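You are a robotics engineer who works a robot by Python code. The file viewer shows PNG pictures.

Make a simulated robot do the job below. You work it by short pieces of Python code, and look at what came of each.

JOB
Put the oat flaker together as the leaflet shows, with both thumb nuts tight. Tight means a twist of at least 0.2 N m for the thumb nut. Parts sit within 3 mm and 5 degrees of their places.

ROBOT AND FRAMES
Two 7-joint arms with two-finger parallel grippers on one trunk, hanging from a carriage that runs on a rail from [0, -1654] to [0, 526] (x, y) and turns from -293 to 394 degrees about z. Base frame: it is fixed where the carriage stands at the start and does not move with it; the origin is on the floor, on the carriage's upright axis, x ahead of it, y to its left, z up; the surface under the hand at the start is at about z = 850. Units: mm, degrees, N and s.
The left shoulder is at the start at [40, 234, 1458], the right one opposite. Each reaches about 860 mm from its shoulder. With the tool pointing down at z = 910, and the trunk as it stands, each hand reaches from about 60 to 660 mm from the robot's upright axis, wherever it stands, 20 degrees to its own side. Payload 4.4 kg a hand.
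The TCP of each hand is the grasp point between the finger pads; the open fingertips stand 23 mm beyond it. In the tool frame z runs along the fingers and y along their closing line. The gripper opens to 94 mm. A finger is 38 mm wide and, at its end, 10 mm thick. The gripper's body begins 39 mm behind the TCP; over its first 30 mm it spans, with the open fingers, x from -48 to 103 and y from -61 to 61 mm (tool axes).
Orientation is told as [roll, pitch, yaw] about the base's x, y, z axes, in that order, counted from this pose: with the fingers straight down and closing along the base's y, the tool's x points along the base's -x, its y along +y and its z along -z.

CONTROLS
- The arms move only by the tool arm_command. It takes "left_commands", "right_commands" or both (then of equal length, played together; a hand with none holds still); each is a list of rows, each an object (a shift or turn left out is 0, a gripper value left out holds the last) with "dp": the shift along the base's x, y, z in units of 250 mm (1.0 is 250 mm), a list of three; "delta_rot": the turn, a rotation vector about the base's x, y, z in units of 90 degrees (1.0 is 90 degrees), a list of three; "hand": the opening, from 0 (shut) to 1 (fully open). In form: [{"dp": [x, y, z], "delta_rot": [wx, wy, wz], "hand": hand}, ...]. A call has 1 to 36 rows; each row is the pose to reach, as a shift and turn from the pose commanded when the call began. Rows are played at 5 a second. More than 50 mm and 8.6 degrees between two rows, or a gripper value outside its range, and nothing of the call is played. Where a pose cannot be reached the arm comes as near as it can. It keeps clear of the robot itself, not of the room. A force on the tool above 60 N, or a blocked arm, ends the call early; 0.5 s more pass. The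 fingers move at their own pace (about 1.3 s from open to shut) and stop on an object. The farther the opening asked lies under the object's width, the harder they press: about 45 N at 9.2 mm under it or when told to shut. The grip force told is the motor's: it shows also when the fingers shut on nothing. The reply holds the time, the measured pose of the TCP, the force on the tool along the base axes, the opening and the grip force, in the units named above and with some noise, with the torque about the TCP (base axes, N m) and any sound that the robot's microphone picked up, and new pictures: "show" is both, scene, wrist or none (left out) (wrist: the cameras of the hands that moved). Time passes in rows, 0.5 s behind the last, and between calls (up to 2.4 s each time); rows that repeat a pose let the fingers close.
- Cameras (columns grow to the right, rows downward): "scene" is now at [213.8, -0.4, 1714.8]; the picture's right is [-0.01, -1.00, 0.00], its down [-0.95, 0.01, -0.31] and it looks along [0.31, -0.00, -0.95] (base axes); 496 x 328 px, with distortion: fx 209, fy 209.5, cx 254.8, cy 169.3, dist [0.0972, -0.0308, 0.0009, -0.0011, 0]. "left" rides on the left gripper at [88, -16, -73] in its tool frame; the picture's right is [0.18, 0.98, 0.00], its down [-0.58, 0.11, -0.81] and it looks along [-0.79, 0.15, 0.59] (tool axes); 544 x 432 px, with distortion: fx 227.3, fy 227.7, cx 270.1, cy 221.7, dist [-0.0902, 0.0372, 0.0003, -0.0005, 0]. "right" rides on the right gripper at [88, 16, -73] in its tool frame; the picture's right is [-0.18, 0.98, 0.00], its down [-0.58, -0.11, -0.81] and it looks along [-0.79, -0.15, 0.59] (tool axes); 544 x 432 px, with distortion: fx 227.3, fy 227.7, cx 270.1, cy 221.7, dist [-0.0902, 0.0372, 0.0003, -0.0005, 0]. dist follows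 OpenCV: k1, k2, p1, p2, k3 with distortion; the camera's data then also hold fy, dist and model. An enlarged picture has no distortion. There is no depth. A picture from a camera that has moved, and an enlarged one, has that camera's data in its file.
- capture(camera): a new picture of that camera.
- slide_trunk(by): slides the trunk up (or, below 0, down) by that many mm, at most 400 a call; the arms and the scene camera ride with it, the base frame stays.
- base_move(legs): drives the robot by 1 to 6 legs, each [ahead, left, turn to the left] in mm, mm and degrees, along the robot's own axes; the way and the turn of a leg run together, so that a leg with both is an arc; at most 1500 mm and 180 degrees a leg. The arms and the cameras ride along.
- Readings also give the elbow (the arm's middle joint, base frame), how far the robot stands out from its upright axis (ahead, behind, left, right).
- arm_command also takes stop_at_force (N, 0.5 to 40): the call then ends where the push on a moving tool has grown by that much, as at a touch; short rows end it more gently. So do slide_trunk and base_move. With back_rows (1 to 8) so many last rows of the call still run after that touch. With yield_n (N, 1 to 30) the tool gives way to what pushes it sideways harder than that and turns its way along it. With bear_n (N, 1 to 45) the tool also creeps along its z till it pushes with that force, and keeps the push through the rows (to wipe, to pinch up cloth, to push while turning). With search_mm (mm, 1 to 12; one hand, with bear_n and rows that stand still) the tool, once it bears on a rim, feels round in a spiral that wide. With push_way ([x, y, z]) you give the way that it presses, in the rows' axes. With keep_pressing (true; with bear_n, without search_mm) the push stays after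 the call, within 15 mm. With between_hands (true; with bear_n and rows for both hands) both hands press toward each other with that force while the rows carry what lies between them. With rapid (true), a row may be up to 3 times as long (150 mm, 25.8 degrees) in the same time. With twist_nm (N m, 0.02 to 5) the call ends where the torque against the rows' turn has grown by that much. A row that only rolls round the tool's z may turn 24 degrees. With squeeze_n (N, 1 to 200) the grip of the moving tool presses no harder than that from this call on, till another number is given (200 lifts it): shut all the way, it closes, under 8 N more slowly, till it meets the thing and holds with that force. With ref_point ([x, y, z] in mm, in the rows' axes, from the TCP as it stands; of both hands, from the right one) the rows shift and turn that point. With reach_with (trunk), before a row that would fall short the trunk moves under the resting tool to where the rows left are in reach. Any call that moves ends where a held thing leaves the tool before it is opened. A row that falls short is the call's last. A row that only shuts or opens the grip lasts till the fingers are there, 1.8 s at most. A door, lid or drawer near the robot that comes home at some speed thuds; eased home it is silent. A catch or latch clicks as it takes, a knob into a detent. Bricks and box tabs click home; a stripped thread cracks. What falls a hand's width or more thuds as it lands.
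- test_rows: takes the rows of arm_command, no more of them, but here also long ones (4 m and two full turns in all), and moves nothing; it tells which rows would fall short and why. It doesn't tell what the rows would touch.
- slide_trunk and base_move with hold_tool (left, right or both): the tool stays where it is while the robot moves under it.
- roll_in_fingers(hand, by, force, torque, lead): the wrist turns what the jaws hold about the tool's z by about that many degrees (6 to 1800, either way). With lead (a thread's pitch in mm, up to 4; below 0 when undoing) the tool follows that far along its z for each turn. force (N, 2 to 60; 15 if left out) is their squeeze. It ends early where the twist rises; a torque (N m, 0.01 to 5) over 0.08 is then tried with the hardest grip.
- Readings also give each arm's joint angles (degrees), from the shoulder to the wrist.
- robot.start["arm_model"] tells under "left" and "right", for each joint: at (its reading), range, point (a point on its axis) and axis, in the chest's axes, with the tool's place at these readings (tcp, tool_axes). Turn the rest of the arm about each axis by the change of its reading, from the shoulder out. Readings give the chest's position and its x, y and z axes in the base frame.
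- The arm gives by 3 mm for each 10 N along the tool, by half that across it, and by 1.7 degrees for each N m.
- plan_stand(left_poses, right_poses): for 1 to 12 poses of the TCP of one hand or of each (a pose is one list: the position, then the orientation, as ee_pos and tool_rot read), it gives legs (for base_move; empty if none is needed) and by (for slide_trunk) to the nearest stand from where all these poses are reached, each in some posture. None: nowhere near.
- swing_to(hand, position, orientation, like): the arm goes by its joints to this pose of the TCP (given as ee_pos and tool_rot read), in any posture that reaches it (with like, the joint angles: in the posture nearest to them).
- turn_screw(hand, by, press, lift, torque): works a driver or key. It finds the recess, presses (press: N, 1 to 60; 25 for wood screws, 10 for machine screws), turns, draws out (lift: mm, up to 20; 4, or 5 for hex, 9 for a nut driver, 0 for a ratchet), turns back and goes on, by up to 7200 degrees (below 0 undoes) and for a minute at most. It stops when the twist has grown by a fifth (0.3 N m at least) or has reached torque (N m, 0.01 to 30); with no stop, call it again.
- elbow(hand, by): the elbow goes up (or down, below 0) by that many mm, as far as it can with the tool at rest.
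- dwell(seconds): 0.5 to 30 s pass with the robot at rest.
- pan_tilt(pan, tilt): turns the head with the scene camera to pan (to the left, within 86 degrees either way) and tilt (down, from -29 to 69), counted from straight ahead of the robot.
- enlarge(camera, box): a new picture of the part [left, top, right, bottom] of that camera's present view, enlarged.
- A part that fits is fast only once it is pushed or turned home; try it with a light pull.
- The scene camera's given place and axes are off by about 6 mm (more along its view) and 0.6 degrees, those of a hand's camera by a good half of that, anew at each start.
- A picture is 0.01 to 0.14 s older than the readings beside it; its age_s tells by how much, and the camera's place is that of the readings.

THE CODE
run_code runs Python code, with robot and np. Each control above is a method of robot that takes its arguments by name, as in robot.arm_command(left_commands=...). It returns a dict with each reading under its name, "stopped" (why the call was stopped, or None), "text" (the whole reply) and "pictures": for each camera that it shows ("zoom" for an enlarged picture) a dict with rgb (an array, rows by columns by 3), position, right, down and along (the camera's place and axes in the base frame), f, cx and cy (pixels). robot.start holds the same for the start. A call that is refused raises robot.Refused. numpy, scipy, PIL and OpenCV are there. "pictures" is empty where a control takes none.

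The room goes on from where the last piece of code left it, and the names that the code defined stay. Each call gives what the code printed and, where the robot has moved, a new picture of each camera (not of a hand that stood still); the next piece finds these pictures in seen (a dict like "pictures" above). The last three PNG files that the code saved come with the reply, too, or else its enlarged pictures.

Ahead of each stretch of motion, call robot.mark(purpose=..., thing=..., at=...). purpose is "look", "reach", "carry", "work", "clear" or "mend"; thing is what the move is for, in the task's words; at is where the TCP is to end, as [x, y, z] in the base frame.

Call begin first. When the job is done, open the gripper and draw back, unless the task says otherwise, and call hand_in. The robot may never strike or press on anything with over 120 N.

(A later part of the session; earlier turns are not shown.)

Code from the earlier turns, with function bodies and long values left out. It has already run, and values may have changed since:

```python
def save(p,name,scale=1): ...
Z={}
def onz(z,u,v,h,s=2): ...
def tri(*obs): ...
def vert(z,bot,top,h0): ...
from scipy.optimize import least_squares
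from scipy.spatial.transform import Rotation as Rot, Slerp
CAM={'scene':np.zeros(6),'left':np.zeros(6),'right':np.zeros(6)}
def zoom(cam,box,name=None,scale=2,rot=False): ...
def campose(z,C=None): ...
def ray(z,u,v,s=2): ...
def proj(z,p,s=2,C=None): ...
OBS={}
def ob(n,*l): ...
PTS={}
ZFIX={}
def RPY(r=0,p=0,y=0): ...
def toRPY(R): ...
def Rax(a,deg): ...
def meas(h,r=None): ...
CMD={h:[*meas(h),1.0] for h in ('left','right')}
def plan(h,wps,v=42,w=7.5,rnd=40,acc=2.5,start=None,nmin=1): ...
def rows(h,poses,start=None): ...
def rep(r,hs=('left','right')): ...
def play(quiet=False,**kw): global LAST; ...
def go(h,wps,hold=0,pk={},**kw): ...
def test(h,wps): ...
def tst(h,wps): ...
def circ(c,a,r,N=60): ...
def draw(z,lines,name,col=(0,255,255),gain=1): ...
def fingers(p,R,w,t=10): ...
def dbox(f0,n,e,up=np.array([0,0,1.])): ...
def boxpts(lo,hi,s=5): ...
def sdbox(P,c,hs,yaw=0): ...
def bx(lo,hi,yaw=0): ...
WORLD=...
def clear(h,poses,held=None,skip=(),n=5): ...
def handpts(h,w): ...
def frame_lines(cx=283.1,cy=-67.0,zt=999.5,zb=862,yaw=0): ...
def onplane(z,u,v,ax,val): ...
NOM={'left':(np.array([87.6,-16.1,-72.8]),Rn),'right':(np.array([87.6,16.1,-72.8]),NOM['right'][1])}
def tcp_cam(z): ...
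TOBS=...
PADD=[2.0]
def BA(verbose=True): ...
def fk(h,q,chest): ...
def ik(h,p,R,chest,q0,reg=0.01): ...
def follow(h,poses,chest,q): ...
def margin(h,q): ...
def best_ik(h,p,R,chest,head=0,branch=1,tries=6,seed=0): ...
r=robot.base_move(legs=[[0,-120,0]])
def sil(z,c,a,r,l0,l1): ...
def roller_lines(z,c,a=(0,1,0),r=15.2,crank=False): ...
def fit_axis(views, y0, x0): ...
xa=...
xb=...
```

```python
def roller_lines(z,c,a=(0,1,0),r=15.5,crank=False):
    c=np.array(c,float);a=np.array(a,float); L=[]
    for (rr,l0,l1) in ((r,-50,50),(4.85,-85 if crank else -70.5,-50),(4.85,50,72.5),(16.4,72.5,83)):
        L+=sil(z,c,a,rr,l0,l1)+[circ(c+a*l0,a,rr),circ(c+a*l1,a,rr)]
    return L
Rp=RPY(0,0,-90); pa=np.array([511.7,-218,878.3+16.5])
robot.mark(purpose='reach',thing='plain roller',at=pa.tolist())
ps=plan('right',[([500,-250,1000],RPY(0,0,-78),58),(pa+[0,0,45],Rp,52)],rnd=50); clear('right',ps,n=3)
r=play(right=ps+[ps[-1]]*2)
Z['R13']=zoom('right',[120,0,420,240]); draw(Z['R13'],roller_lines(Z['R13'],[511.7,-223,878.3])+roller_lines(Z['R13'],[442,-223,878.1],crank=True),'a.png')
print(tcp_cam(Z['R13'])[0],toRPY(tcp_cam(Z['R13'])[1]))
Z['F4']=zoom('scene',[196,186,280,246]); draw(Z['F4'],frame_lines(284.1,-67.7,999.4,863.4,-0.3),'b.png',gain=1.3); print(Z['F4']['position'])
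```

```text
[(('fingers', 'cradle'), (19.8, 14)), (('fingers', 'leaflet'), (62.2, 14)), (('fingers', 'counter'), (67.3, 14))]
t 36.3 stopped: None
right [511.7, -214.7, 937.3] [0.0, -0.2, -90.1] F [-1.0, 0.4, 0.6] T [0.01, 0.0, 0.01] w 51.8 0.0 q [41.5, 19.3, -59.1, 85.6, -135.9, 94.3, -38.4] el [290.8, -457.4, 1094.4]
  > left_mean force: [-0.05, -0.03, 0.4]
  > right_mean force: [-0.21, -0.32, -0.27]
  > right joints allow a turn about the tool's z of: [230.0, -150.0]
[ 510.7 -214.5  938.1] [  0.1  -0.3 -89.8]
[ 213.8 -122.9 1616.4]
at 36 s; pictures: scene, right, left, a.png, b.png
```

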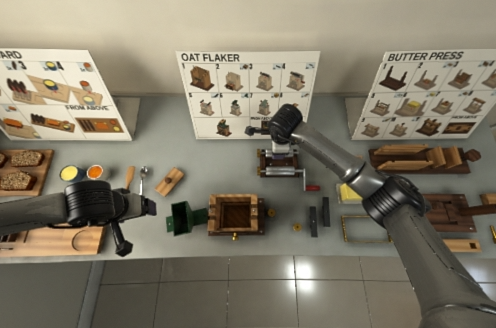

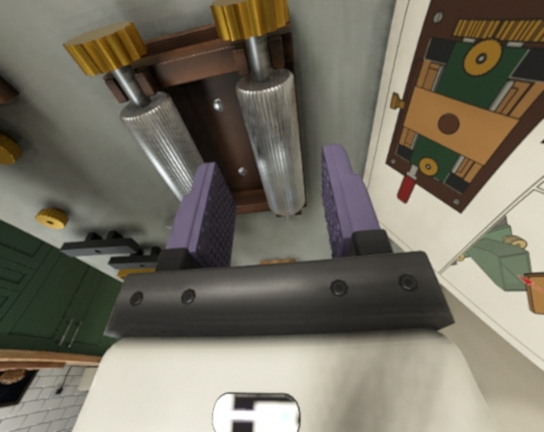

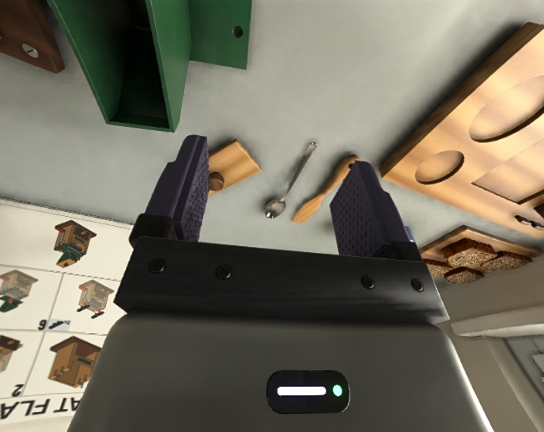

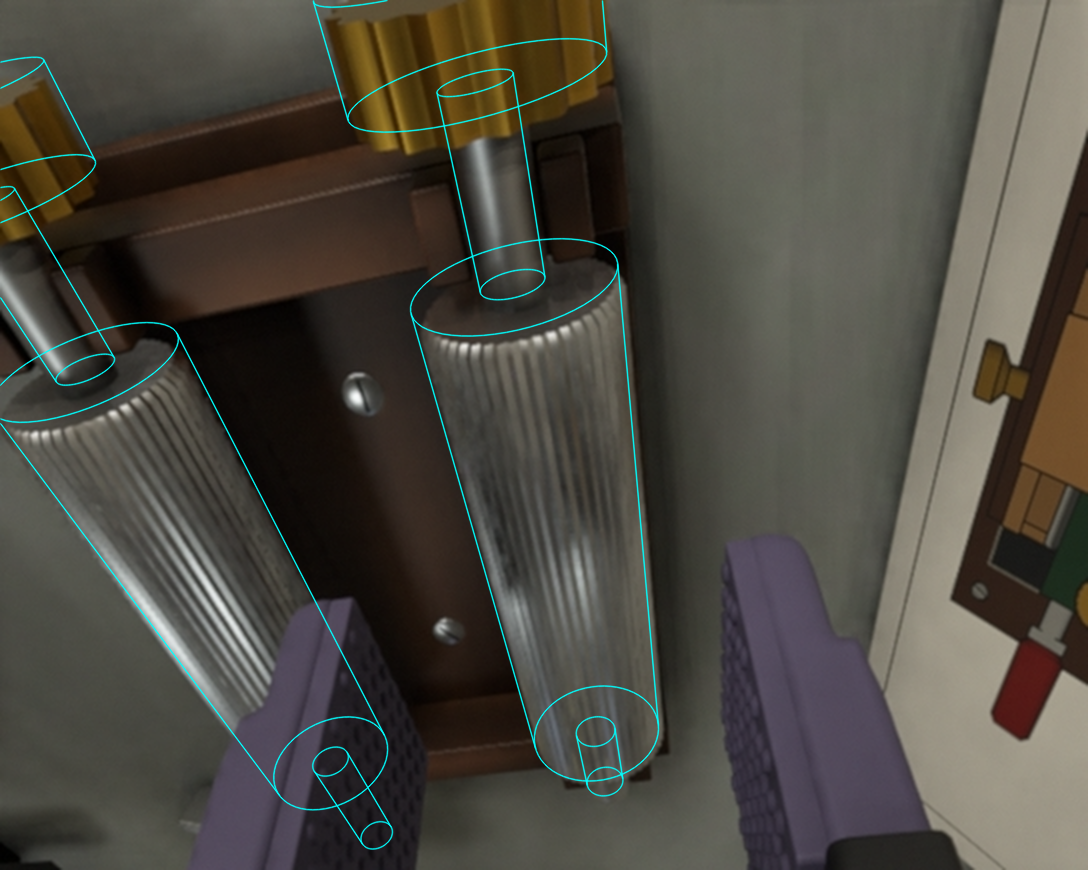

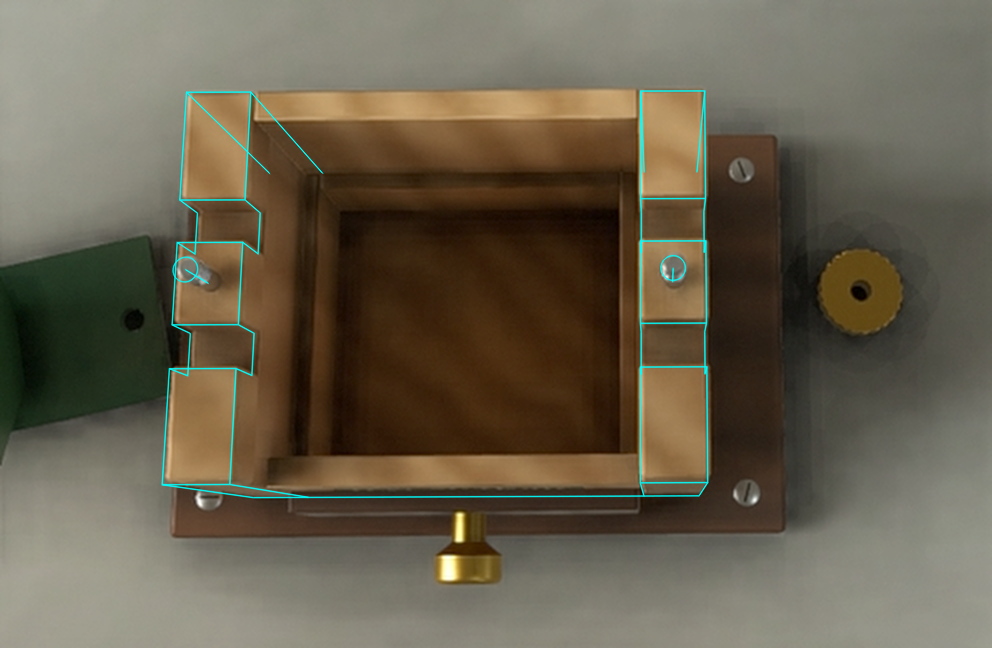

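```python
Z['R13b']=zoom('right',[0,120,170,290]); draw(Z['R13b'],[PTS[k] for k in ('nut1','nut2','b1h','b2h','b1FL','b2FL')],'a.png',gain=1.4)
Z['bars3']=zoom('scene',[258,190,338,244]); draw(Z['bars3'],[PTS[k] for k in ('nut1','nut2','b1h','b2h','b1FL','b2FL')],'b.png',gain=1.4)
Z['L13']=zoom('left',[0,0,270,200]); draw(Z['L13'],[PTS[k] for k in ('hh1','fs1','fbTL')],'c.png',gain=1.4)
```

```text
at 36 s; pictures: a.png, b.png, c.png
```

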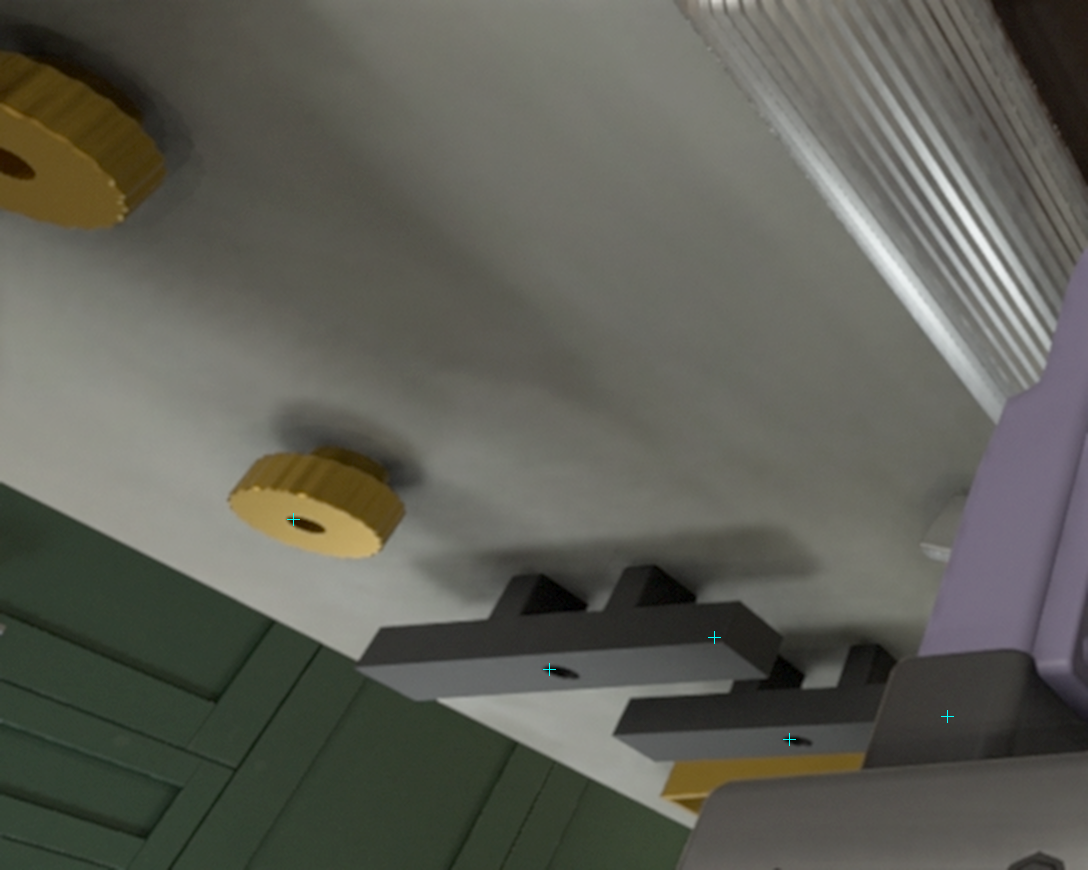

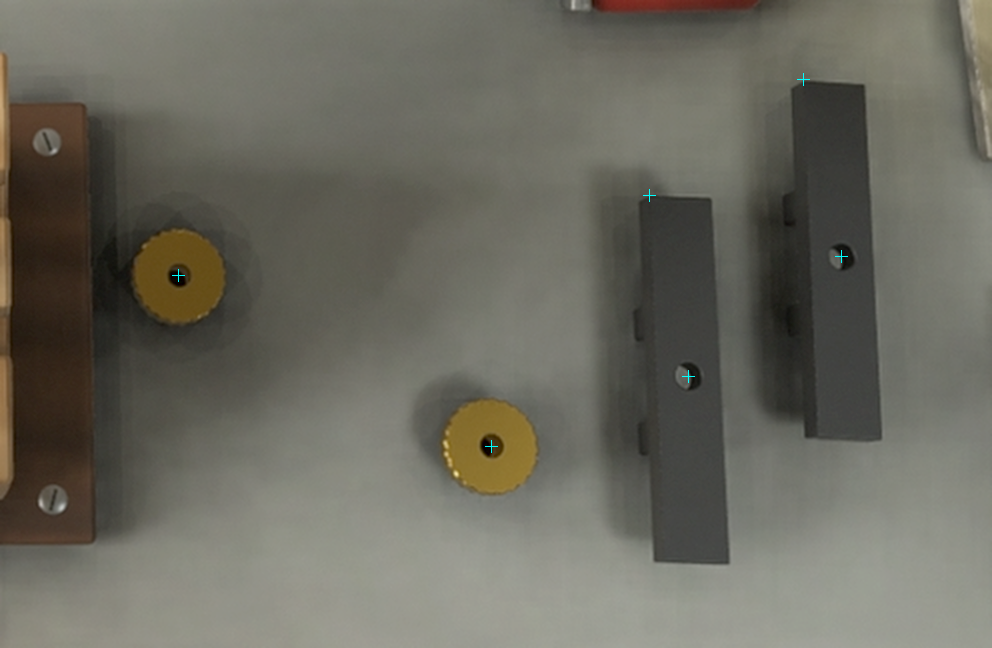

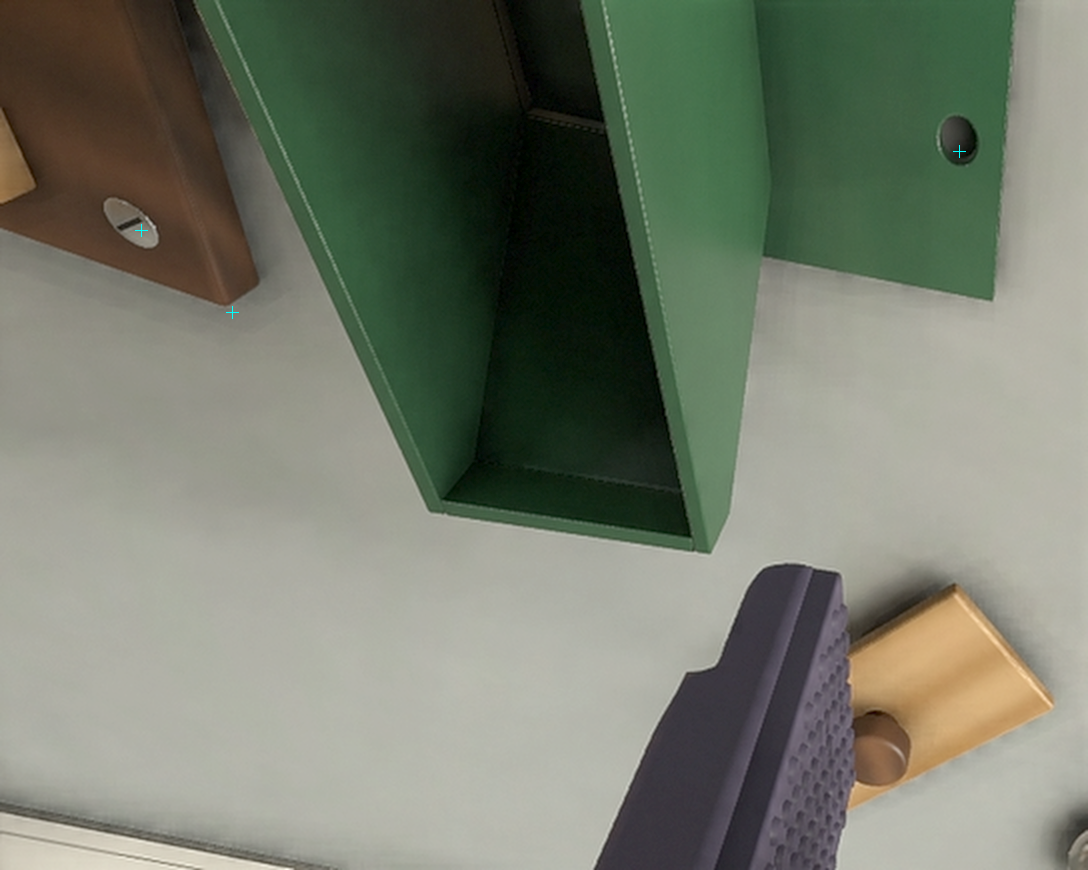

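```python
ob('cs1',('R13',362,394)); ob('cs2',('R13',448,631))
ob('nut2',('R13b',306,524),('bars3',491,446)); ob('b1h',('R13b',562,672),('bars3',688,376)); ob('b2h',('R13b',798,741),('bars3',842,257)); ob('nut1',('bars3',179,275),('F4',861,290))
ob('b1FL',('R13b',724,638),('bars3',650,197)); ob('b1FLb',('R13b',738,601),('bars3',640,200)); ob('b2FL',('bars3',803,81))
ob('b1NL',('R13b',356,666),('bars3',662,562),('bars2',641,560)); ob('b1NR',('R13b',415,700),('bars3',729,563),('bars2',706,561)); ob('b1FR',('R13b',768,679),('bars3',710,198),('bars2',669,198))
ob('b2NL',('R13b',613,735),('bars3',815,438),('bars2',788,436)); ob('b2NR',('R13b',660,761),('bars3',881,440),('bars2',851,438)); ob('b2FR',('bars3',864,85),('bars2',817,84))
ob('fs1',('L13',131,222)); ob('fbTL',('L13',226,305)); ob('hh1',('L13',958,140)); ob('fTLb',('L13',35,187))
ob('hpFR',('L13',429,511),('hop2',490,92),('hop',524,123)); ob('hpFL',('L13',711,553),('hop2',298,132),('hop',343,163)); ob('hbFL',('L13',993,300),('hop2',196,299),('hop',240,319))
ob('fs3',('F4',747,492),('bars3',53,499)); ob('fs4',('F4',741,170),('bars3',47,142)); ob('hh2',('F4',134,320))
ob('stL',('F4',187,268)); ob('stR',('F4',673,268),('frame2',759,267),('frame',732,285))
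ob('fTL',('F4',189,92)); ob('fTR',('F4',705,90)); ob('fBR',('F4',709,483)); ob('fBL',('F4',166,485)); ob('fTLi',('F4',254,92))
from scipy.sparse import lil_matrix
VIEW={}
def vkey(z): return (z['cam'],)+tuple(np.round(z['position'],1))
def campose(z,C=None,V=None):
    C=CAM if C is None else C; V=VIEW if V is None else V
    c=C[z['cam']]+V.get(vkey(z),np.zeros(6))
    if '_R' not in z:
        M=np.array([z['right'],z['down'],z['along']],float).T
        U,_,Vt=np.linalg.svd(M); z['_R']=U@Vt
    R=z['_R']
    return np.array(z['position'],float)+R@c[:3], R@Rot.from_rotvec(np.radians(c[3:])).as_matrix()
def BA(verbose=True,sv=(0.7,0.1),views=True):
    names=[n for n in OBS if len(OBS[n])>1 or n in ZFIX]
    for n in names:
        if n not in PTS:
            PTS[n]=tri(*[(Z[k],u,v) for k,u,v in OBS[n]])[0] if len(OBS[n])>1 else onz(Z[OBS[n][0][0]],*OBS[n][0][1:],ZFIX[n][0])
    cams=['scene','left','right']; O=[(j,k,u,v) for j,n in enumerate(names) for k,u,v in OBS[n]]
    vk=[];vn={}
    for _,k,_,_ in O:
        kk=vkey(Z[k]); campose(Z[k])
        if kk not in vk: vk.append(kk); vn[kk]=k
    nv=len(vk); npt=len(names)
    x0=np.concatenate([CAM[c] for c in cams]+[VIEW.get(k,np.zeros(6)) for k in vk]+[PTS[n] for n in names]+[PADD])
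    sig=np.array([[4,4,7,.45,.45,.45],[2.2,2.2,4,.25,.25,.25],[2.2,2.2,4,.25,.25,.25]])
    sV=np.array([([0.4]*3+[0.04]*3) if k[0]=='scene' else [sv[0]]*3+[sv[1]]*3 for k in vk])
    def arr(L): return dict(ci=np.array([cams.index(Z[k]['cam']) for k in L]),P=np.array([Z[k]['position'] for k in L],float),R=np.array([Z[k]['_R'] for k in L]),f=np.array([Z[k]['f'] for k in L]),c=np.array([[Z[k]['cx'],Z[k]['cy']] for k in L]))
    for t in TOBS: campose(Z[t[0]])
    a=arr([o[1] for o in O]); vi=np.array([vk.index(vkey(Z[o[1]])) for o in O]); pj=np.array([o[0] for o in O]); uv=np.array([o[2:] for o in O],float)
    b=arr([t[0] for t in TOBS]); TP=[tcp_cam(Z[t[0]]) for t in TOBS]; tuv=np.array([t[1:3] for t in TOBS],float)
    def er(a,c,p,uv):
        q=np.einsum('nji,nj->ni',a['R'],p-a['P'])-c[:,:3]; q=Rot.from_rotvec(np.radians(c[:,3:])).inv().apply(q)
        e=(q[:,:2]/q[:,2:]*a['f'][:,None]+a['c']+.5)*2-.5-uv; mm=q[:,2]/(2*a['f']); return e*mm[:,None],mm
    zi=[j for j,n in enumerate(names) if n in ZFIX]
    def res(x,det=False):
        C=x[:18].reshape(3,6); V=x[18:18+6*nv].reshape(nv,6); P=x[18+6*nv:-1].reshape(npt,3)
        e,mm=er(a,C[a['ci']]+V[vi],P[pj],uv)
        pt=np.array([p+R@np.array([t[3]*0.985,t[4]*(t[5]/2+x[-1]),22.7]) for t,(p,R) in zip(TOBS,TP)])
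        et,_=er(b,C[b['ci']],pt,tuv)
        if det: return e,et
        return np.r_[(C/sig).ravel(),(V/sV).ravel(),(e/np.hypot(1.2*mm,0.15)[:,None]).ravel(),(et/0.4).ravel(),[(P[j,2]-ZFIX[names[j]][0])/ZFIX[names[j]][1] for j in zi]]
    s=least_squares(res,x0,loss='soft_l1',f_scale=2,max_nfev=40)
    for i,c in enumerate(cams): CAM[c]=s.x[6*i:6*i+6].copy()
    for i,k in enumerate(vk): VIEW[k]=s.x[18+6*i:24+6*i].copy()
    PADD[0]=s.x[-1]; sd=np.sqrt(np.diag(np.linalg.pinv(s.jac.T@s.jac))); e,et=res(s.x,True); en=np.linalg.norm(e,axis=1); o=18+6*nv
    for j,n in enumerate(names):
        PTS[n]=s.x[o+3*j:o+3+3*j].copy()
        if verbose is True or (verbose and any(n.startswith(v) for v in verbose)): print(n,PTS[n],'+-',sd[o+3*j:o+3+3*j],en[pj==j])
    print('tool',np.round(et,1).tolist(),'pad',round(PADD[0],2))
    with np.printoptions(precision=2):
        for i,c in enumerate(cams): print(c,CAM[c],'+-',sd[6*i:6*i+6])
        if views:
            for k in vk: print('  view',vn[k],VIEW[k])
TOBS=[t for t in TOBS if t[0]!='L3a']
BA(['n','b','h','c','ax','f','st'])
```

```text
cs1 [ 477.1 -193.5  855.7] +- [0.4 0.4 0.7] [0.4 0.2 0.2 0.1 0.3 0.1]
cs2 [ 477.1 -253.4  855.8] +- [0.5 0.4 0.7] [0.2 0.1 0.2 0.2 0.  0.1]
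cc1 [ 425.4 -151.7  852.1] +- [0.4 0.4 0.8] [0.2 0.2 0.2 0.1 0.2]
axle [ 511.6 -294.6  881. ] +- [0.7 0.5 1.1] [1.2 0.4 0.3 0.6]
ck1 [ 448.  -310.   889.6] +- [0.6 0.4 1.1] [0.2 0.3 0.1 0.1]
ck2 [ 372.3 -309.9  864.7] +- [0.5 0.4 1.2] [0.2 0.1 0.1 0.1]
fs1 [334.2  14.8 863.9] +- [0.4 0.3 0.5] [0.1 0.1 0.2 1.1 0.2 0.1 0.3]
fs2 [234.4  14.6 863.7] +- [0.5 0.4 0.6] [0.1 0.1 0.1 0.1 0.2]
fs3 [ 234.1 -151.5  863.9] +- [0.5 0.4 0.5] [0.3 0.3 0.  0.  0.  0.4 0.2]
fTL [334.1   0.3 998.8] +- [0.7 0.4 2.3] [0.1 0.2 0.3]
fTR [ 334.1 -137.2  998.6] +- [0.7 0.6 2.4] [0.2 0.1 0.2]
fBR [ 234.7 -137.2  997.7] +- [0.6 0.6 2.4] [0.3 0.3 1.3]
fBL [ 233.8   -0.2 1001. ] +- [0.6 0.5 2.3] [0.1 0.1 0. ]
fbTL [345.2  26.  862.8] +- [0.4 0.3 0.5] [0.2 0.1 0.2 0.2 0.  0.1 0. ]
hh2 [289.   43.7 854.6] +- [0.5 0.4 0.6] [0.  0.1 0.3 0.1 0.3 0.2 0.3]
fTLi [ 333.8  -17.3 1000.4] +- [0.6 0.4 0.7] [0.1 0.1 0.1 0.4 0.2]
fTLb [333.9   0.2 864.2] +- [0.5 0.4 0.5] [0.1 0.2 0.2]
stL [ 284.3   -8.3 1031. ] +- [0.6 0.4 0.7] [0.1 0.  0.1 0.2 0.1]
hpNR [232.3  68.8 925.7] +- [0.5 0.4 0.6] [0.1 0.6 0.3 0.3]
hpNL [222.7 114.5 925.4] +- [0.5 0.4 0.7] [0.3 0.2 0.2 0. ]
hbFR [315.9  40.9 854.3] +- [0.5 0.4 0.6] [0.3 0.4 0.4]
fbBL [222.7  25.8 862.3] +- [0.5 0.4 0.7] [0.  0.1 0.2]
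fRi [ 234.6 -119.9  864.2] +- [0.6 0.4 0.6] [0.  0.1]
fRiB [ 326.3 -119.5  863.8] +- [0.6 0.4 0.7] [0.1 0.6]
nut1 [ 295.6 -188.5  866.5] +- [0.4 0.4 0.6] [0.  0.2 0.2 0.2 0.1 0.1]
nut2 [ 247.7 -274.5  866.4] +- [0.5 0.5 0.6] [0.1 0.1 0.2 0.2 0. ]
b1h [ 265.8 -329.1  875.4] +- [0.5 0.5 0.6] [0.1 0.4 0.2 0.2 0. ]
b2h [ 298.5 -375.9  875.3] +- [0.5 0.5 0.7] [0.1 0.5 0.2 0.3 0.1]
b1FL [ 316.  -322.8  874.8] +- [0.5 0.5 0.6] [0.2 0.5 0.6 0.4]
b1FLb [ 315.6 -322.7  863.6] +- [0.5 0.5 0.7] [0.2 0.3 0.5 0.9]
b2FL [ 348.9 -370.5  874.9] +- [0.6 0.6 0.7] [0.1 0.4 0.2]
hh1 [263.4 160.9 854.9] +- [0.5 0.4 0.8] [0.  0.1 0.2 0. ]
hbNL [236.4 163.9 854.7] +- [0.6 0.6 0.8] [0.  0.1]
b1NL [ 216.4 -318.1  874.4] +- [0.6 0.6 0.8] [0.3 0.4 0.1]
b1NR [ 215.9 -335.5  875.4] +- [0.6 0.6 0.8] [0.2 0.3 0.1]
b1FR [ 315.2 -340.   875.8] +- [0.5 0.6 0.7] [0.3 0.1 0.4]
b2NL [ 249.1 -363.8  874.5] +- [0.6 0.6 0.8] [0.5 0.5 0.1]
b2NR [ 248.5 -381.8  874.1] +- [0.6 0.6 0.9] [0.6 0.2 0.3]
b2FR [ 347.6 -387.9  874.9] +- [0.8 1.6 3.4] [0. 0.]
hpFR [329.9  89.5 925.1] +- [0.5 0.4 0.8] [0.1 0.2 0.1]
hpFL [320.1 136.  924.6] +- [0.6 0.4 0.9] [0.1 0.2 0.1]
hbFL [286.8 175.  853.9] +- [0.6 0.5 1.6] [0.  0.2 0.1]
fs4 [ 216.3 -125.3 1604.8] +- [ 171.8   37.9 1078.9] [0. 0.]
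stR [ 284.1 -128.2 1030.3] +- [0.6 0.6 2.2] [0.4 0.1 0.2]
tool [[-0.3, 0.0], [0.2, 0.0], [-0.4, -0.1], [0.1, 0.0], [0.2, -0.1], [0.4, -0.1], [0.1, -0.2], [-0.6, 0.5]] pad 1.26
scene [ 2.45  1.38 11.81 -0.51  0.37 -0.07] +- [1.24 1.73 1.03 0.13 0.09 0.07]
left [-3.62  1.61  0.06  0.04 -0.33  0.12] +- [0.29 0.32 0.57 0.09 0.08 0.07]
right [-1.4  -2.04  2.53 -0.    0.18 -0.27] +- [0.33 0.37 0.53 0.13 0.1  0.09]
  view roll [0.09 0.03 0.16 0.01 0.01 0.02]
  view R_roll [-0.23  0.07  0.01 -0.01  0.09 -0.13]
  view roll2 [ 0.03 -0.02 -0.05  0.02  0.01  0.01]
  view R_roll2 [-0.2   0.63 -0.47 -0.07  0.    0.03]
  view R4 [ 0.06 -0.45  0.11  0.04 -0.   -0.02]
  view R13 [-0.26 -0.42 -0.38  0.04 -0.08  0.04]
  view L9b [-0.02 -0.76  0.15  0.05 -0.04  0.04]
  view L_dr [ 0.04  0.02 -0.38  0.03 -0.   -0.07]
  view L_dr2 [-0.4   0.74  0.01 -0.06 -0.   -0.05]
  view L3a [ 0.37 -0.69  0.68  0.01 -0.1   0.07]
  view L4 [ 0.27 -0.11 -0.4   0.01  0.09 -0.03]
  view L7a [ 0.15  0.08 -0.11 -0.01  0.04  0.03]
  view hop2 [ 0.08  0.05 -0.01 -0.01  0.01 -0.01]
  view L13 [ 0.32  0.57  0.29 -0.06  0.02 -0.  ]
  view L8b [-0.35 -0.16 -0.25  0.02 -0.09 -0.  ]
  view L10 [0.56 0.44 0.37 0.01 0.07 0.04]
  view F4 [-0.09 -0.15 -0.04 -0.   -0.01 -0.02]
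  view bars2 [-0.09  0.11 -0.02 -0.02 -0.01 -0.01]
at 36 s; pictures: none, as the robot has not moved
```

```python
OBS.pop('fs4'); PTS.pop('fs4')
xa=fit_axis([('roll',[(260,99),(530,98),(260,193),(530,192)]),('roll2',[(260,76),(540,75),(260,173),(540,172)]),('R_roll',[(470,615),(770,562),(470,724),(770,675)]),('R_roll2',[(440,625),(740,579),(440,725),(740,688)]),('R13',[(430,360),(530,720),(629,320),(661,710)])],-222.5,(511,879))
xb=fit_axis([('roll',[(280,300),(550,299),(280,396),(550,395)]),('roll2',[(280,282),(560,281),(280,382),(560,381)]),('R_roll',[(480,340),(840,265),(480,485),(820,418)]),('R_roll2',[(460,381),(840,309),(460,516),(820,458)])],-222.5,(443,879))
draw(Z['R13'],roller_lines(Z['R13'],[xa[0],-223.7,xa[1]])+roller_lines(Z['R13'],[xb[0],-223.7,xb[1]],crank=True),'a.png')
def tcp_true(z):
    o,Rc=campose(z); c=CAM[z['cam']]; Rn_=Rc@Rot.from_rotvec(np.radians(c[3:])).as_matrix().T; on=o-Rn_@c[:3]
    t,Rm=NOM[z['cam']]; R=Rn_@Rm.T; return on-R@t,R
def sync(h,z=None):
    p,R=meas(h)
    if z is not None:
        p2,R2=tcp_true(z); p=(p+2*p2)/3; R=Rot.from_matrix([R,R2,R2]).mean().as_matrix()
    CMD[h][0]=p; CMD[h][1]=R
sync('right',Z['R13']); print(CMD['right'][0])
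```

```text
[512.272 879.635   0.003   0.001  15.42 ] [ 0.   0.2  0.5  0.4 -0.2 -0.   0.4  0.3 -0.5 -0.1  0.1 -0.3 -0.5 -0.2
 -0.5  0.7 -0.3 -0.   0.1  0.1]
[441.574 881.821   0.      0.     15.587] [ 0.  -0.1 -0.1  0.1 -0.  -0.1 -0.1  0.1 -0.1  0.1  0.4 -0.2 -0.1  0.1
 -0.3  0.2]
[ 510.9 -214.1  937.7]
at 36 s; pictures: a.png
```

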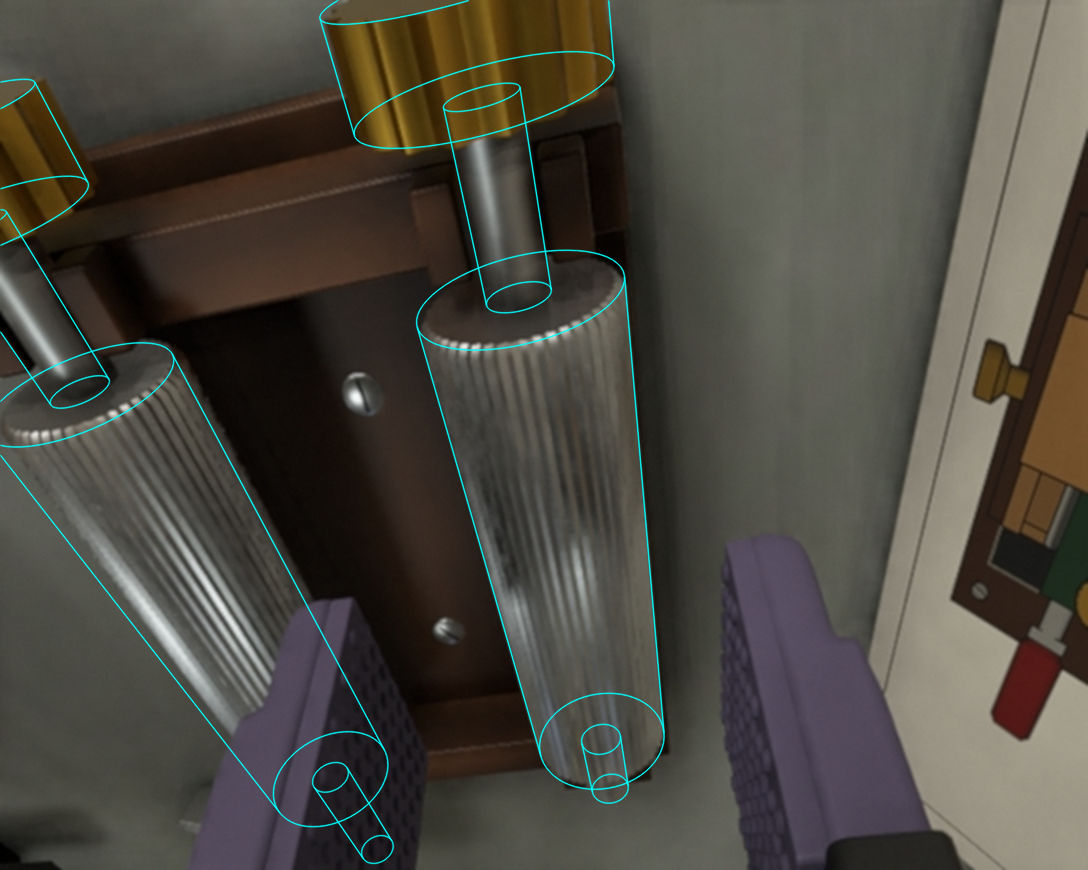

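```python
pa=np.array([512.2,-218.3,895.6])
robot.mark(purpose='reach',thing='plain roller',at=pa.tolist())
ps=plan('right',[(pa,Rp,46)],v=16,acc=1.5)
r=play(right=ps+[ps[-1]]+[(pa,Rp,0.0)]*2,squeeze_n=200)
Z['R14']=zoom('right',[120,0,420,240]); draw(Z['R14'],roller_lines(Z['R14'],[512.3,-223.5,879.6]),'a.png')
print(tcp_true(Z['R14'])[0],toRPY(tcp_true(Z['R14'])[1]))
```

```text
t 38.5 stopped: None
right [513.8, -219.5, 895.3] [0.0, 0.1, -90.1] F [-0.6, -0.2, 0.3] T [-0.02, 0.02, 0.01] w 30.1 45.0 q [39.9, 18.6, -60.6, 79.7, -137.1, 88.2, -40.9] el [284.2, -449.8, 1092.2]
  > left_mean force: [0.09, -0.31, 0.16]
  > right_mean force: [-0.26, -0.12, 0.26]
  > right joints allow a turn about the tool's z of: [230.0, -140.0]
[ 513.6 -219.3  894.1] [  0.1   0.1 -89.9]
at 39 s; pictures: scene, right, a.png
```

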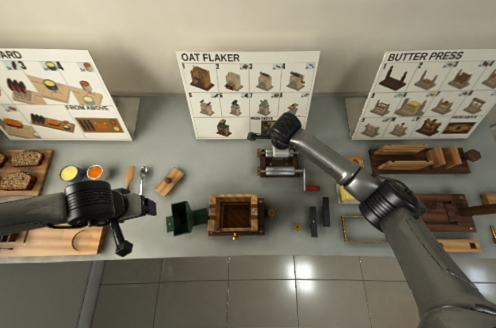

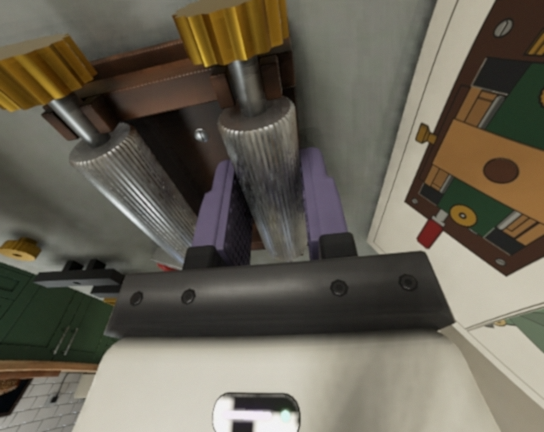

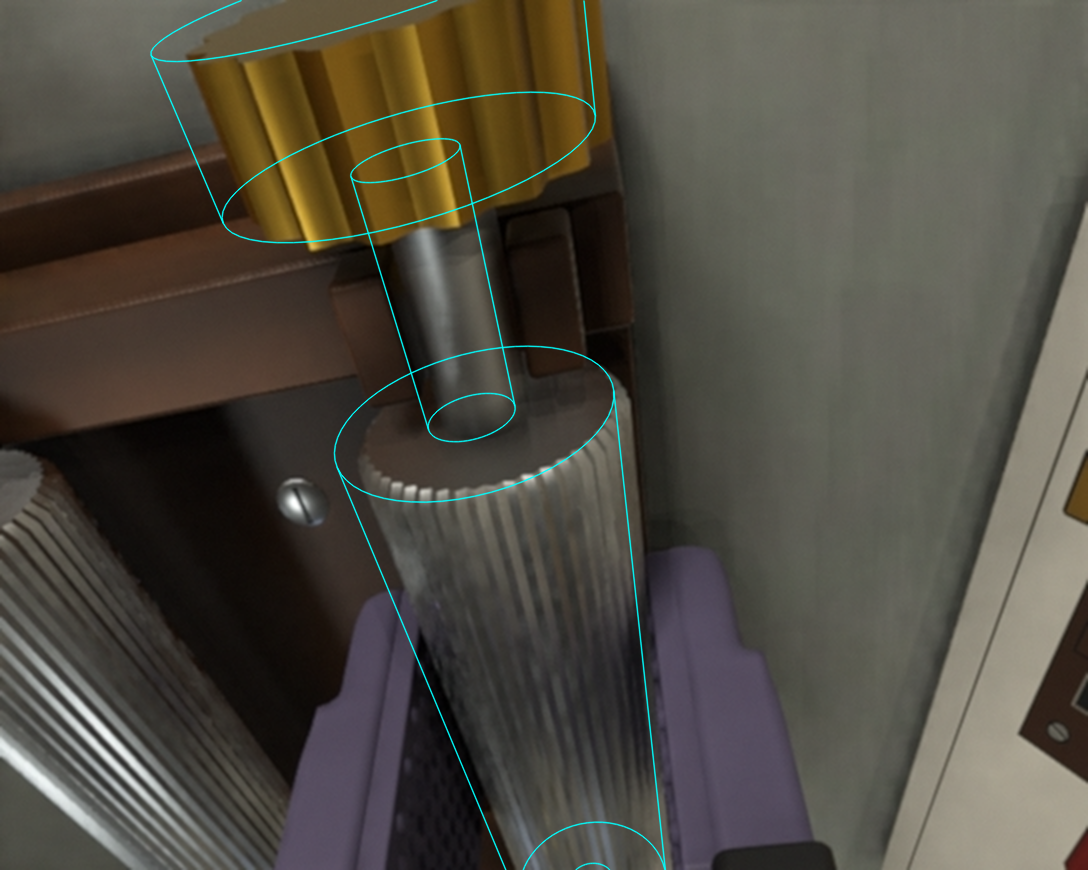

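```python
FC=np.array([284.2,-68.4]); ZT=1000.3
def FL(): return frame_lines(FC[0],FC[1],ZT,864,0)
def setframe():
    x,y=FC
    WORLD.update({'base':bx([x-61.5,y-94.5,849],[x+61.5,y+94.5,864]),'back':bx([x+42,y-52,862],[x+50,y+52,ZT]),'rail':bx([x-50,y-52,862],[x-42,y+52,954]),'dknob':bx([x-77,y-10,864],[x-50,y+10,918]),
     'studL':bx([x-3,y+57,999],[x+3,y+63,ZT+30.5]),'studR':bx([x-3,y-63,999],[x+3,y-57,ZT+30.5]),'wallL':bx([x-50,y+51.3,862],[x+50,y+68.7,ZT]),'wallR':bx([x-50,y-68.7,862],[x+50,y-51.3,ZT])})
setframe()
def cylpts(c,a,r,l0,l1,s=4):
    return np.vstack([circ(np.array(c,float)+np.array(a,float)*l,a,r,max(8,int(2*np.pi*r/s))) for l in np.linspace(l0,l1,max(2,int(abs(l1-l0)/s)))])
def rollerpts(c,a,crank=False):
    return np.vstack([cylpts(c,a,rr,l0,l1) for (rr,l0,l1) in ((15.5,-50,50),(4.85,-85 if crank else -70.5,72.5),(16.6,72.5,83))])
sync('right',Z['R14'])
ct=np.array([-4.2,0,14.5]); RPt=rollerpts(ct,[1,0,0])
def tilt(a): return Rax('y',-a)@Rp
def at(c,R): return np.array(c,float)-R@ct
Rq=tilt(45); cs=np.array([300.2,-68.4,981.1])
wps=[(CMD['right'][0]+[0,0,80],Rp),(at([410,-130,1075],tilt(18)),tilt(18)),(at([315,-70,1075],tilt(38)),tilt(38)),(at([303,-68.4,1018],Rq),Rq)]
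ps=plan('right',wps,v=32,w=6,rnd=40); print(len(ps)); clear('right',ps[3:],(RPt,30),n=6)
clear('right',[(at(cs,Rq),Rq,30/94)],n=6)
print(robot.test_rows(right_commands=rows('right',ps+[(at(cs,Rq),Rq,0)]))['text'])
```

```text
16
[(('held', 'wallL'), (2.6, 12)), (('held', 'wallR'), (2.6, 12)), (('held', 'studR'), (7.0, 11)), (('held', 'studL'), (7.0, 12)), (('held', 'back'), (13.8, 12)), (('fingers', 'back'), (23.2, 12))]
[(('fingers', 'back'), (2.3, 0)), (('box', 'wallR'), (19.4, 0)), (('body', 'wallL'), (22.5, 0)), (('rail', 'wallL'), (24.1, 0)), (('fingers', 'wallL'), (26.1, 0)), (('box', 'studR'), (27.4, 0))]
every row is in reach
at 39 s; pictures: scene
```

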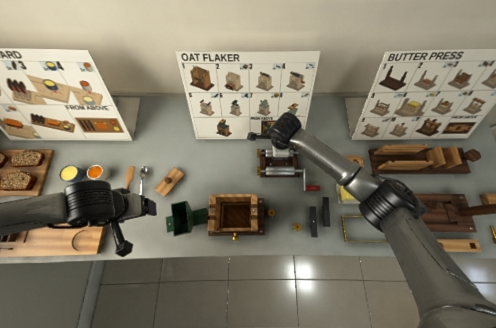

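```python
wps[-1]=(at([302,-68.4,1026],Rq),Rq)
ps=plan('right',wps,v=32,w=6,rnd=40)
robot.mark(purpose='carry',thing='plain roller',at=at(cs,Rq).tolist())
r=play(right=ps+[ps[-1]]*2)
Z['R15']=zoom('right',[120,0,420,240]); p,R=tcp_true(Z['R15']); print(p,toRPY(R),'centre',p+R@ct)
draw(Z['R15'],roller_lines(Z['R15'],p+R@ct,R[:,0])+FL(),'a.png')
Z['F5']=zoom('scene',[192,176,280,240]); draw(Z['F5'],roller_lines(Z['F5'],p+R@ct,R[:,0])+FL(),'b.png',gain=1.3)
```

```text
t 42.2 stopped: None
right [291.7, -63.8, 1038.3] [45.0, 0.1, -89.9] F [0.1, 0.2, -5.9] T [0.01, 0.1, -0.01] w 30.1 45.0 q [79.4, -8.9, -124.2, 124.5, -145.9, 106.6, 52.3] el [397.1, -274.2, 1272.4]
  > left_mean force: [0.21, 0.1, -0.5]
  > right_mean force: [0.14, 0.15, -6.63]
  > right joints allow a turn about the tool's z of: [130.0, -240.0]
[ 291.6  -63.9 1039.4] [ 45.    0.  -89.8] centre [ 301.8  -68.1 1029.1]
at 42 s; pictures: scene, right, a.png, b.png
```

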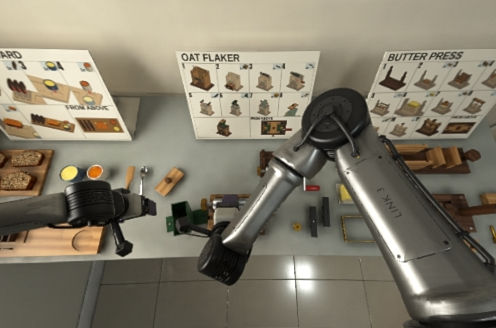

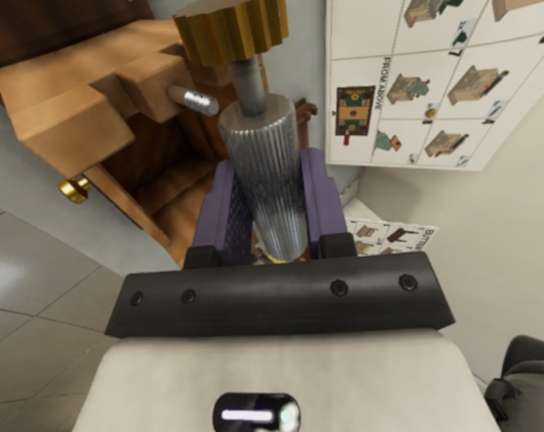

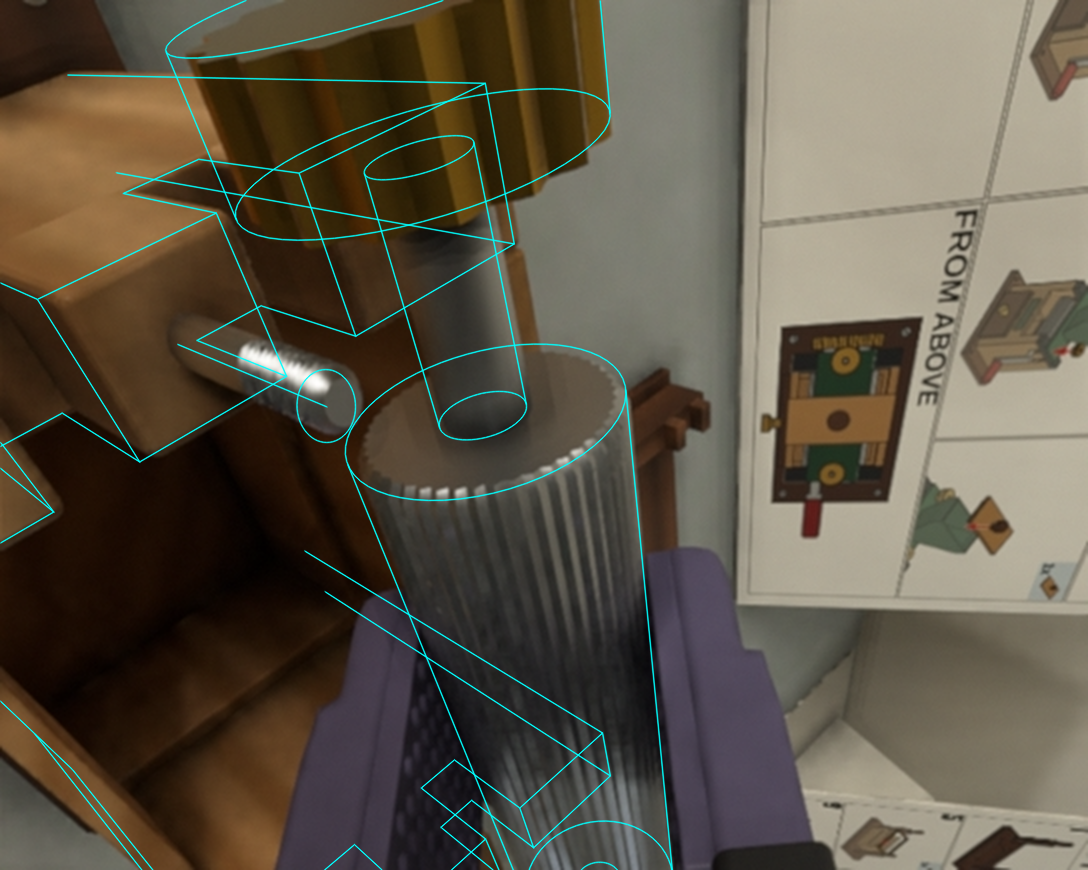

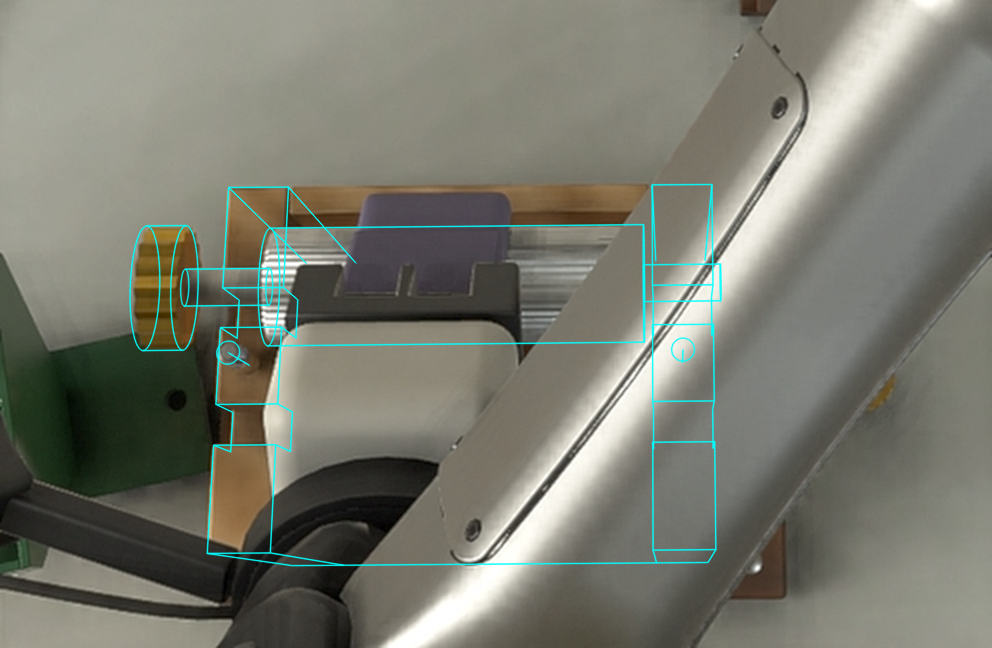

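```python
sync('right',Z['R15'])
def look_roller(key,crank=False):
    Z[key]=zoom('right',[120,0,420,240]); p,R=tcp_true(Z[key]); print('tcp',p,toRPY(R),'centre',p+R@ct,'axis',np.degrees(R[[0,2],0]))
    draw(Z[key],roller_lines(Z[key],p+R@ct,R[:,0],crank=crank)+FL(),'a.png',gain=1.3)
    z=zoom('scene',[192,176,280,240]); draw(z,roller_lines(z,p+R@ct,R[:,0],crank=crank)+FL(),'b.png',gain=1.3); return p,R
r=go('right',[(at([300.2,-68.4,1020],Rq),Rq),(at([300.2,-68.4,1008],Rq),Rq)],pk=dict(v=5,acc=1,rnd=3),stop_at_force=4,hold=1)
p,R=look_roller('R16')
```

```text
t 44.0 stopped: None
right [289.1, -64.0, 1016.5] [44.9, 0.1, -89.8] F [-0.4, -0.7, -6.7] T [-0.01, 0.07, -0.02] w 30.1 45.0 q [77.4, -9.3, -126.8, 122.3, -148.1, 105.3, 52.8] el [392.1, -268.4, 1260.0]
  > right joints allow a turn about the tool's z of: [140.0, -240.0]
tcp [ 289.4  -65.1 1017.6] [ 44.9  -0.1 -89.8] centre [ 299.7  -69.3 1007.3] axis [-0.2 -0.1]
at 44 s; pictures: scene, right, a.png, b.png
```

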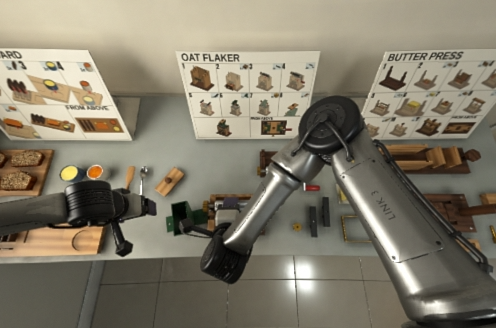

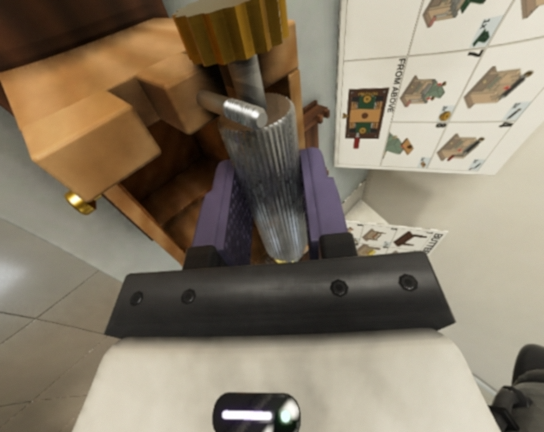

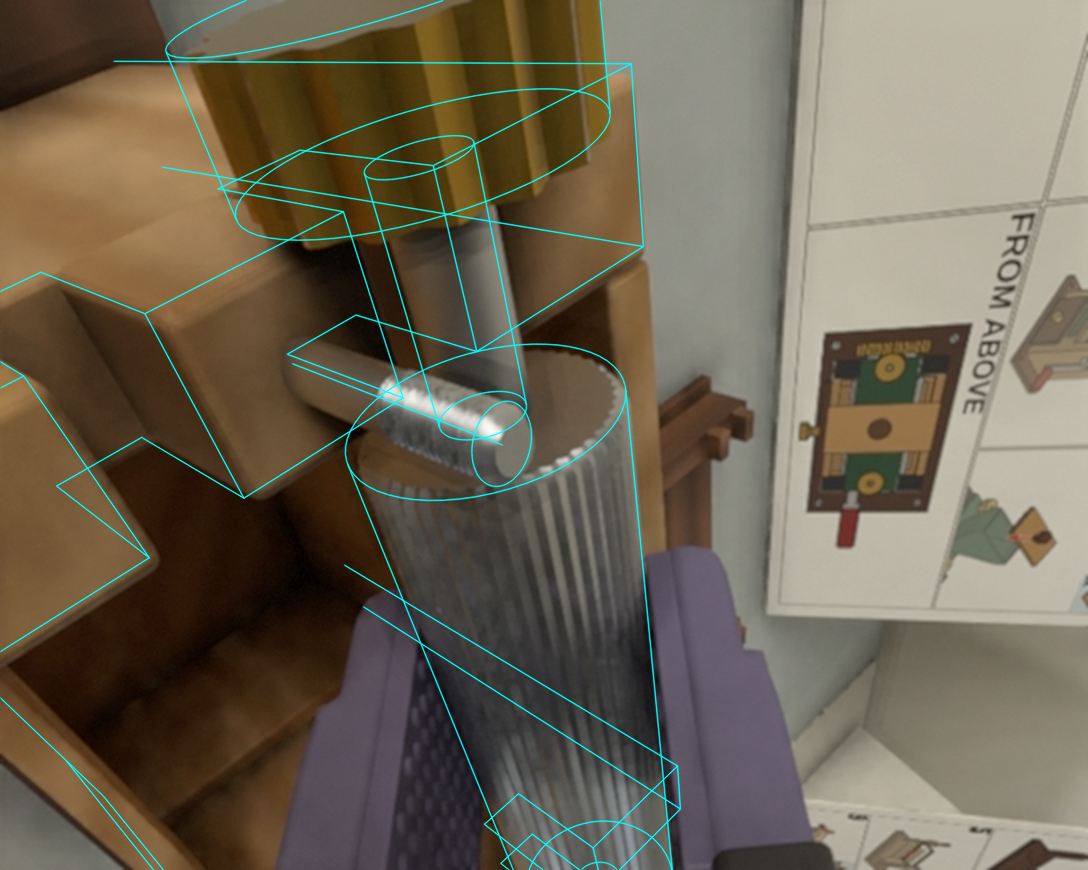

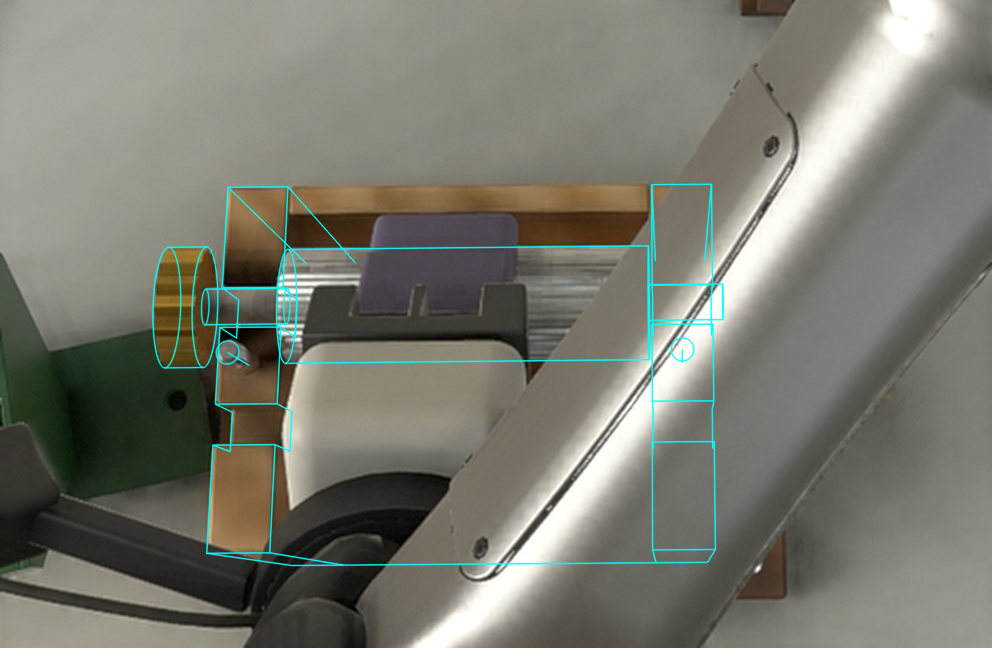

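```python
r=go('right',[(at([300.5,-68.0,1000],Rq),Rq),(at([300.5,-68.0,977.5],Rq),Rq)],pk=dict(v=4,acc=1,rnd=3),stop_at_force=6)
p,R=look_roller('R17')
```

```text
t 46.4 stopped: stopped in row 9 (right hand): the force on the tool changed by as much as was asked; the commanded pose now lies on the row's line, as far along as the tool got
right [291.1, -63.1, 990.9] [44.9, 0.1, -89.8] F [-0.6, -0.6, -6.3] T [-0.03, 0.11, 0.0] w 30.1 45.4 q [75.2, -9.8, -129.5, 119.1, -150.4, 103.4, 53.2] el [389.3, -269.2, 1243.2]
  > right joints allow a turn about the tool's z of: [130.0, -240.0]
  > stopped in row 9 (right hand): the force on the tool changed by as much as was asked; the commanded pose now lies on the row's line, as far along as the tool got
tcp [290.9 -63.2 991.3] [ 44.9   0.1 -89.8] centre [301.2 -67.4 981. ] axis [-0.2  0.1]
at 46 s; pictures: scene, right, a.png, b.png
```

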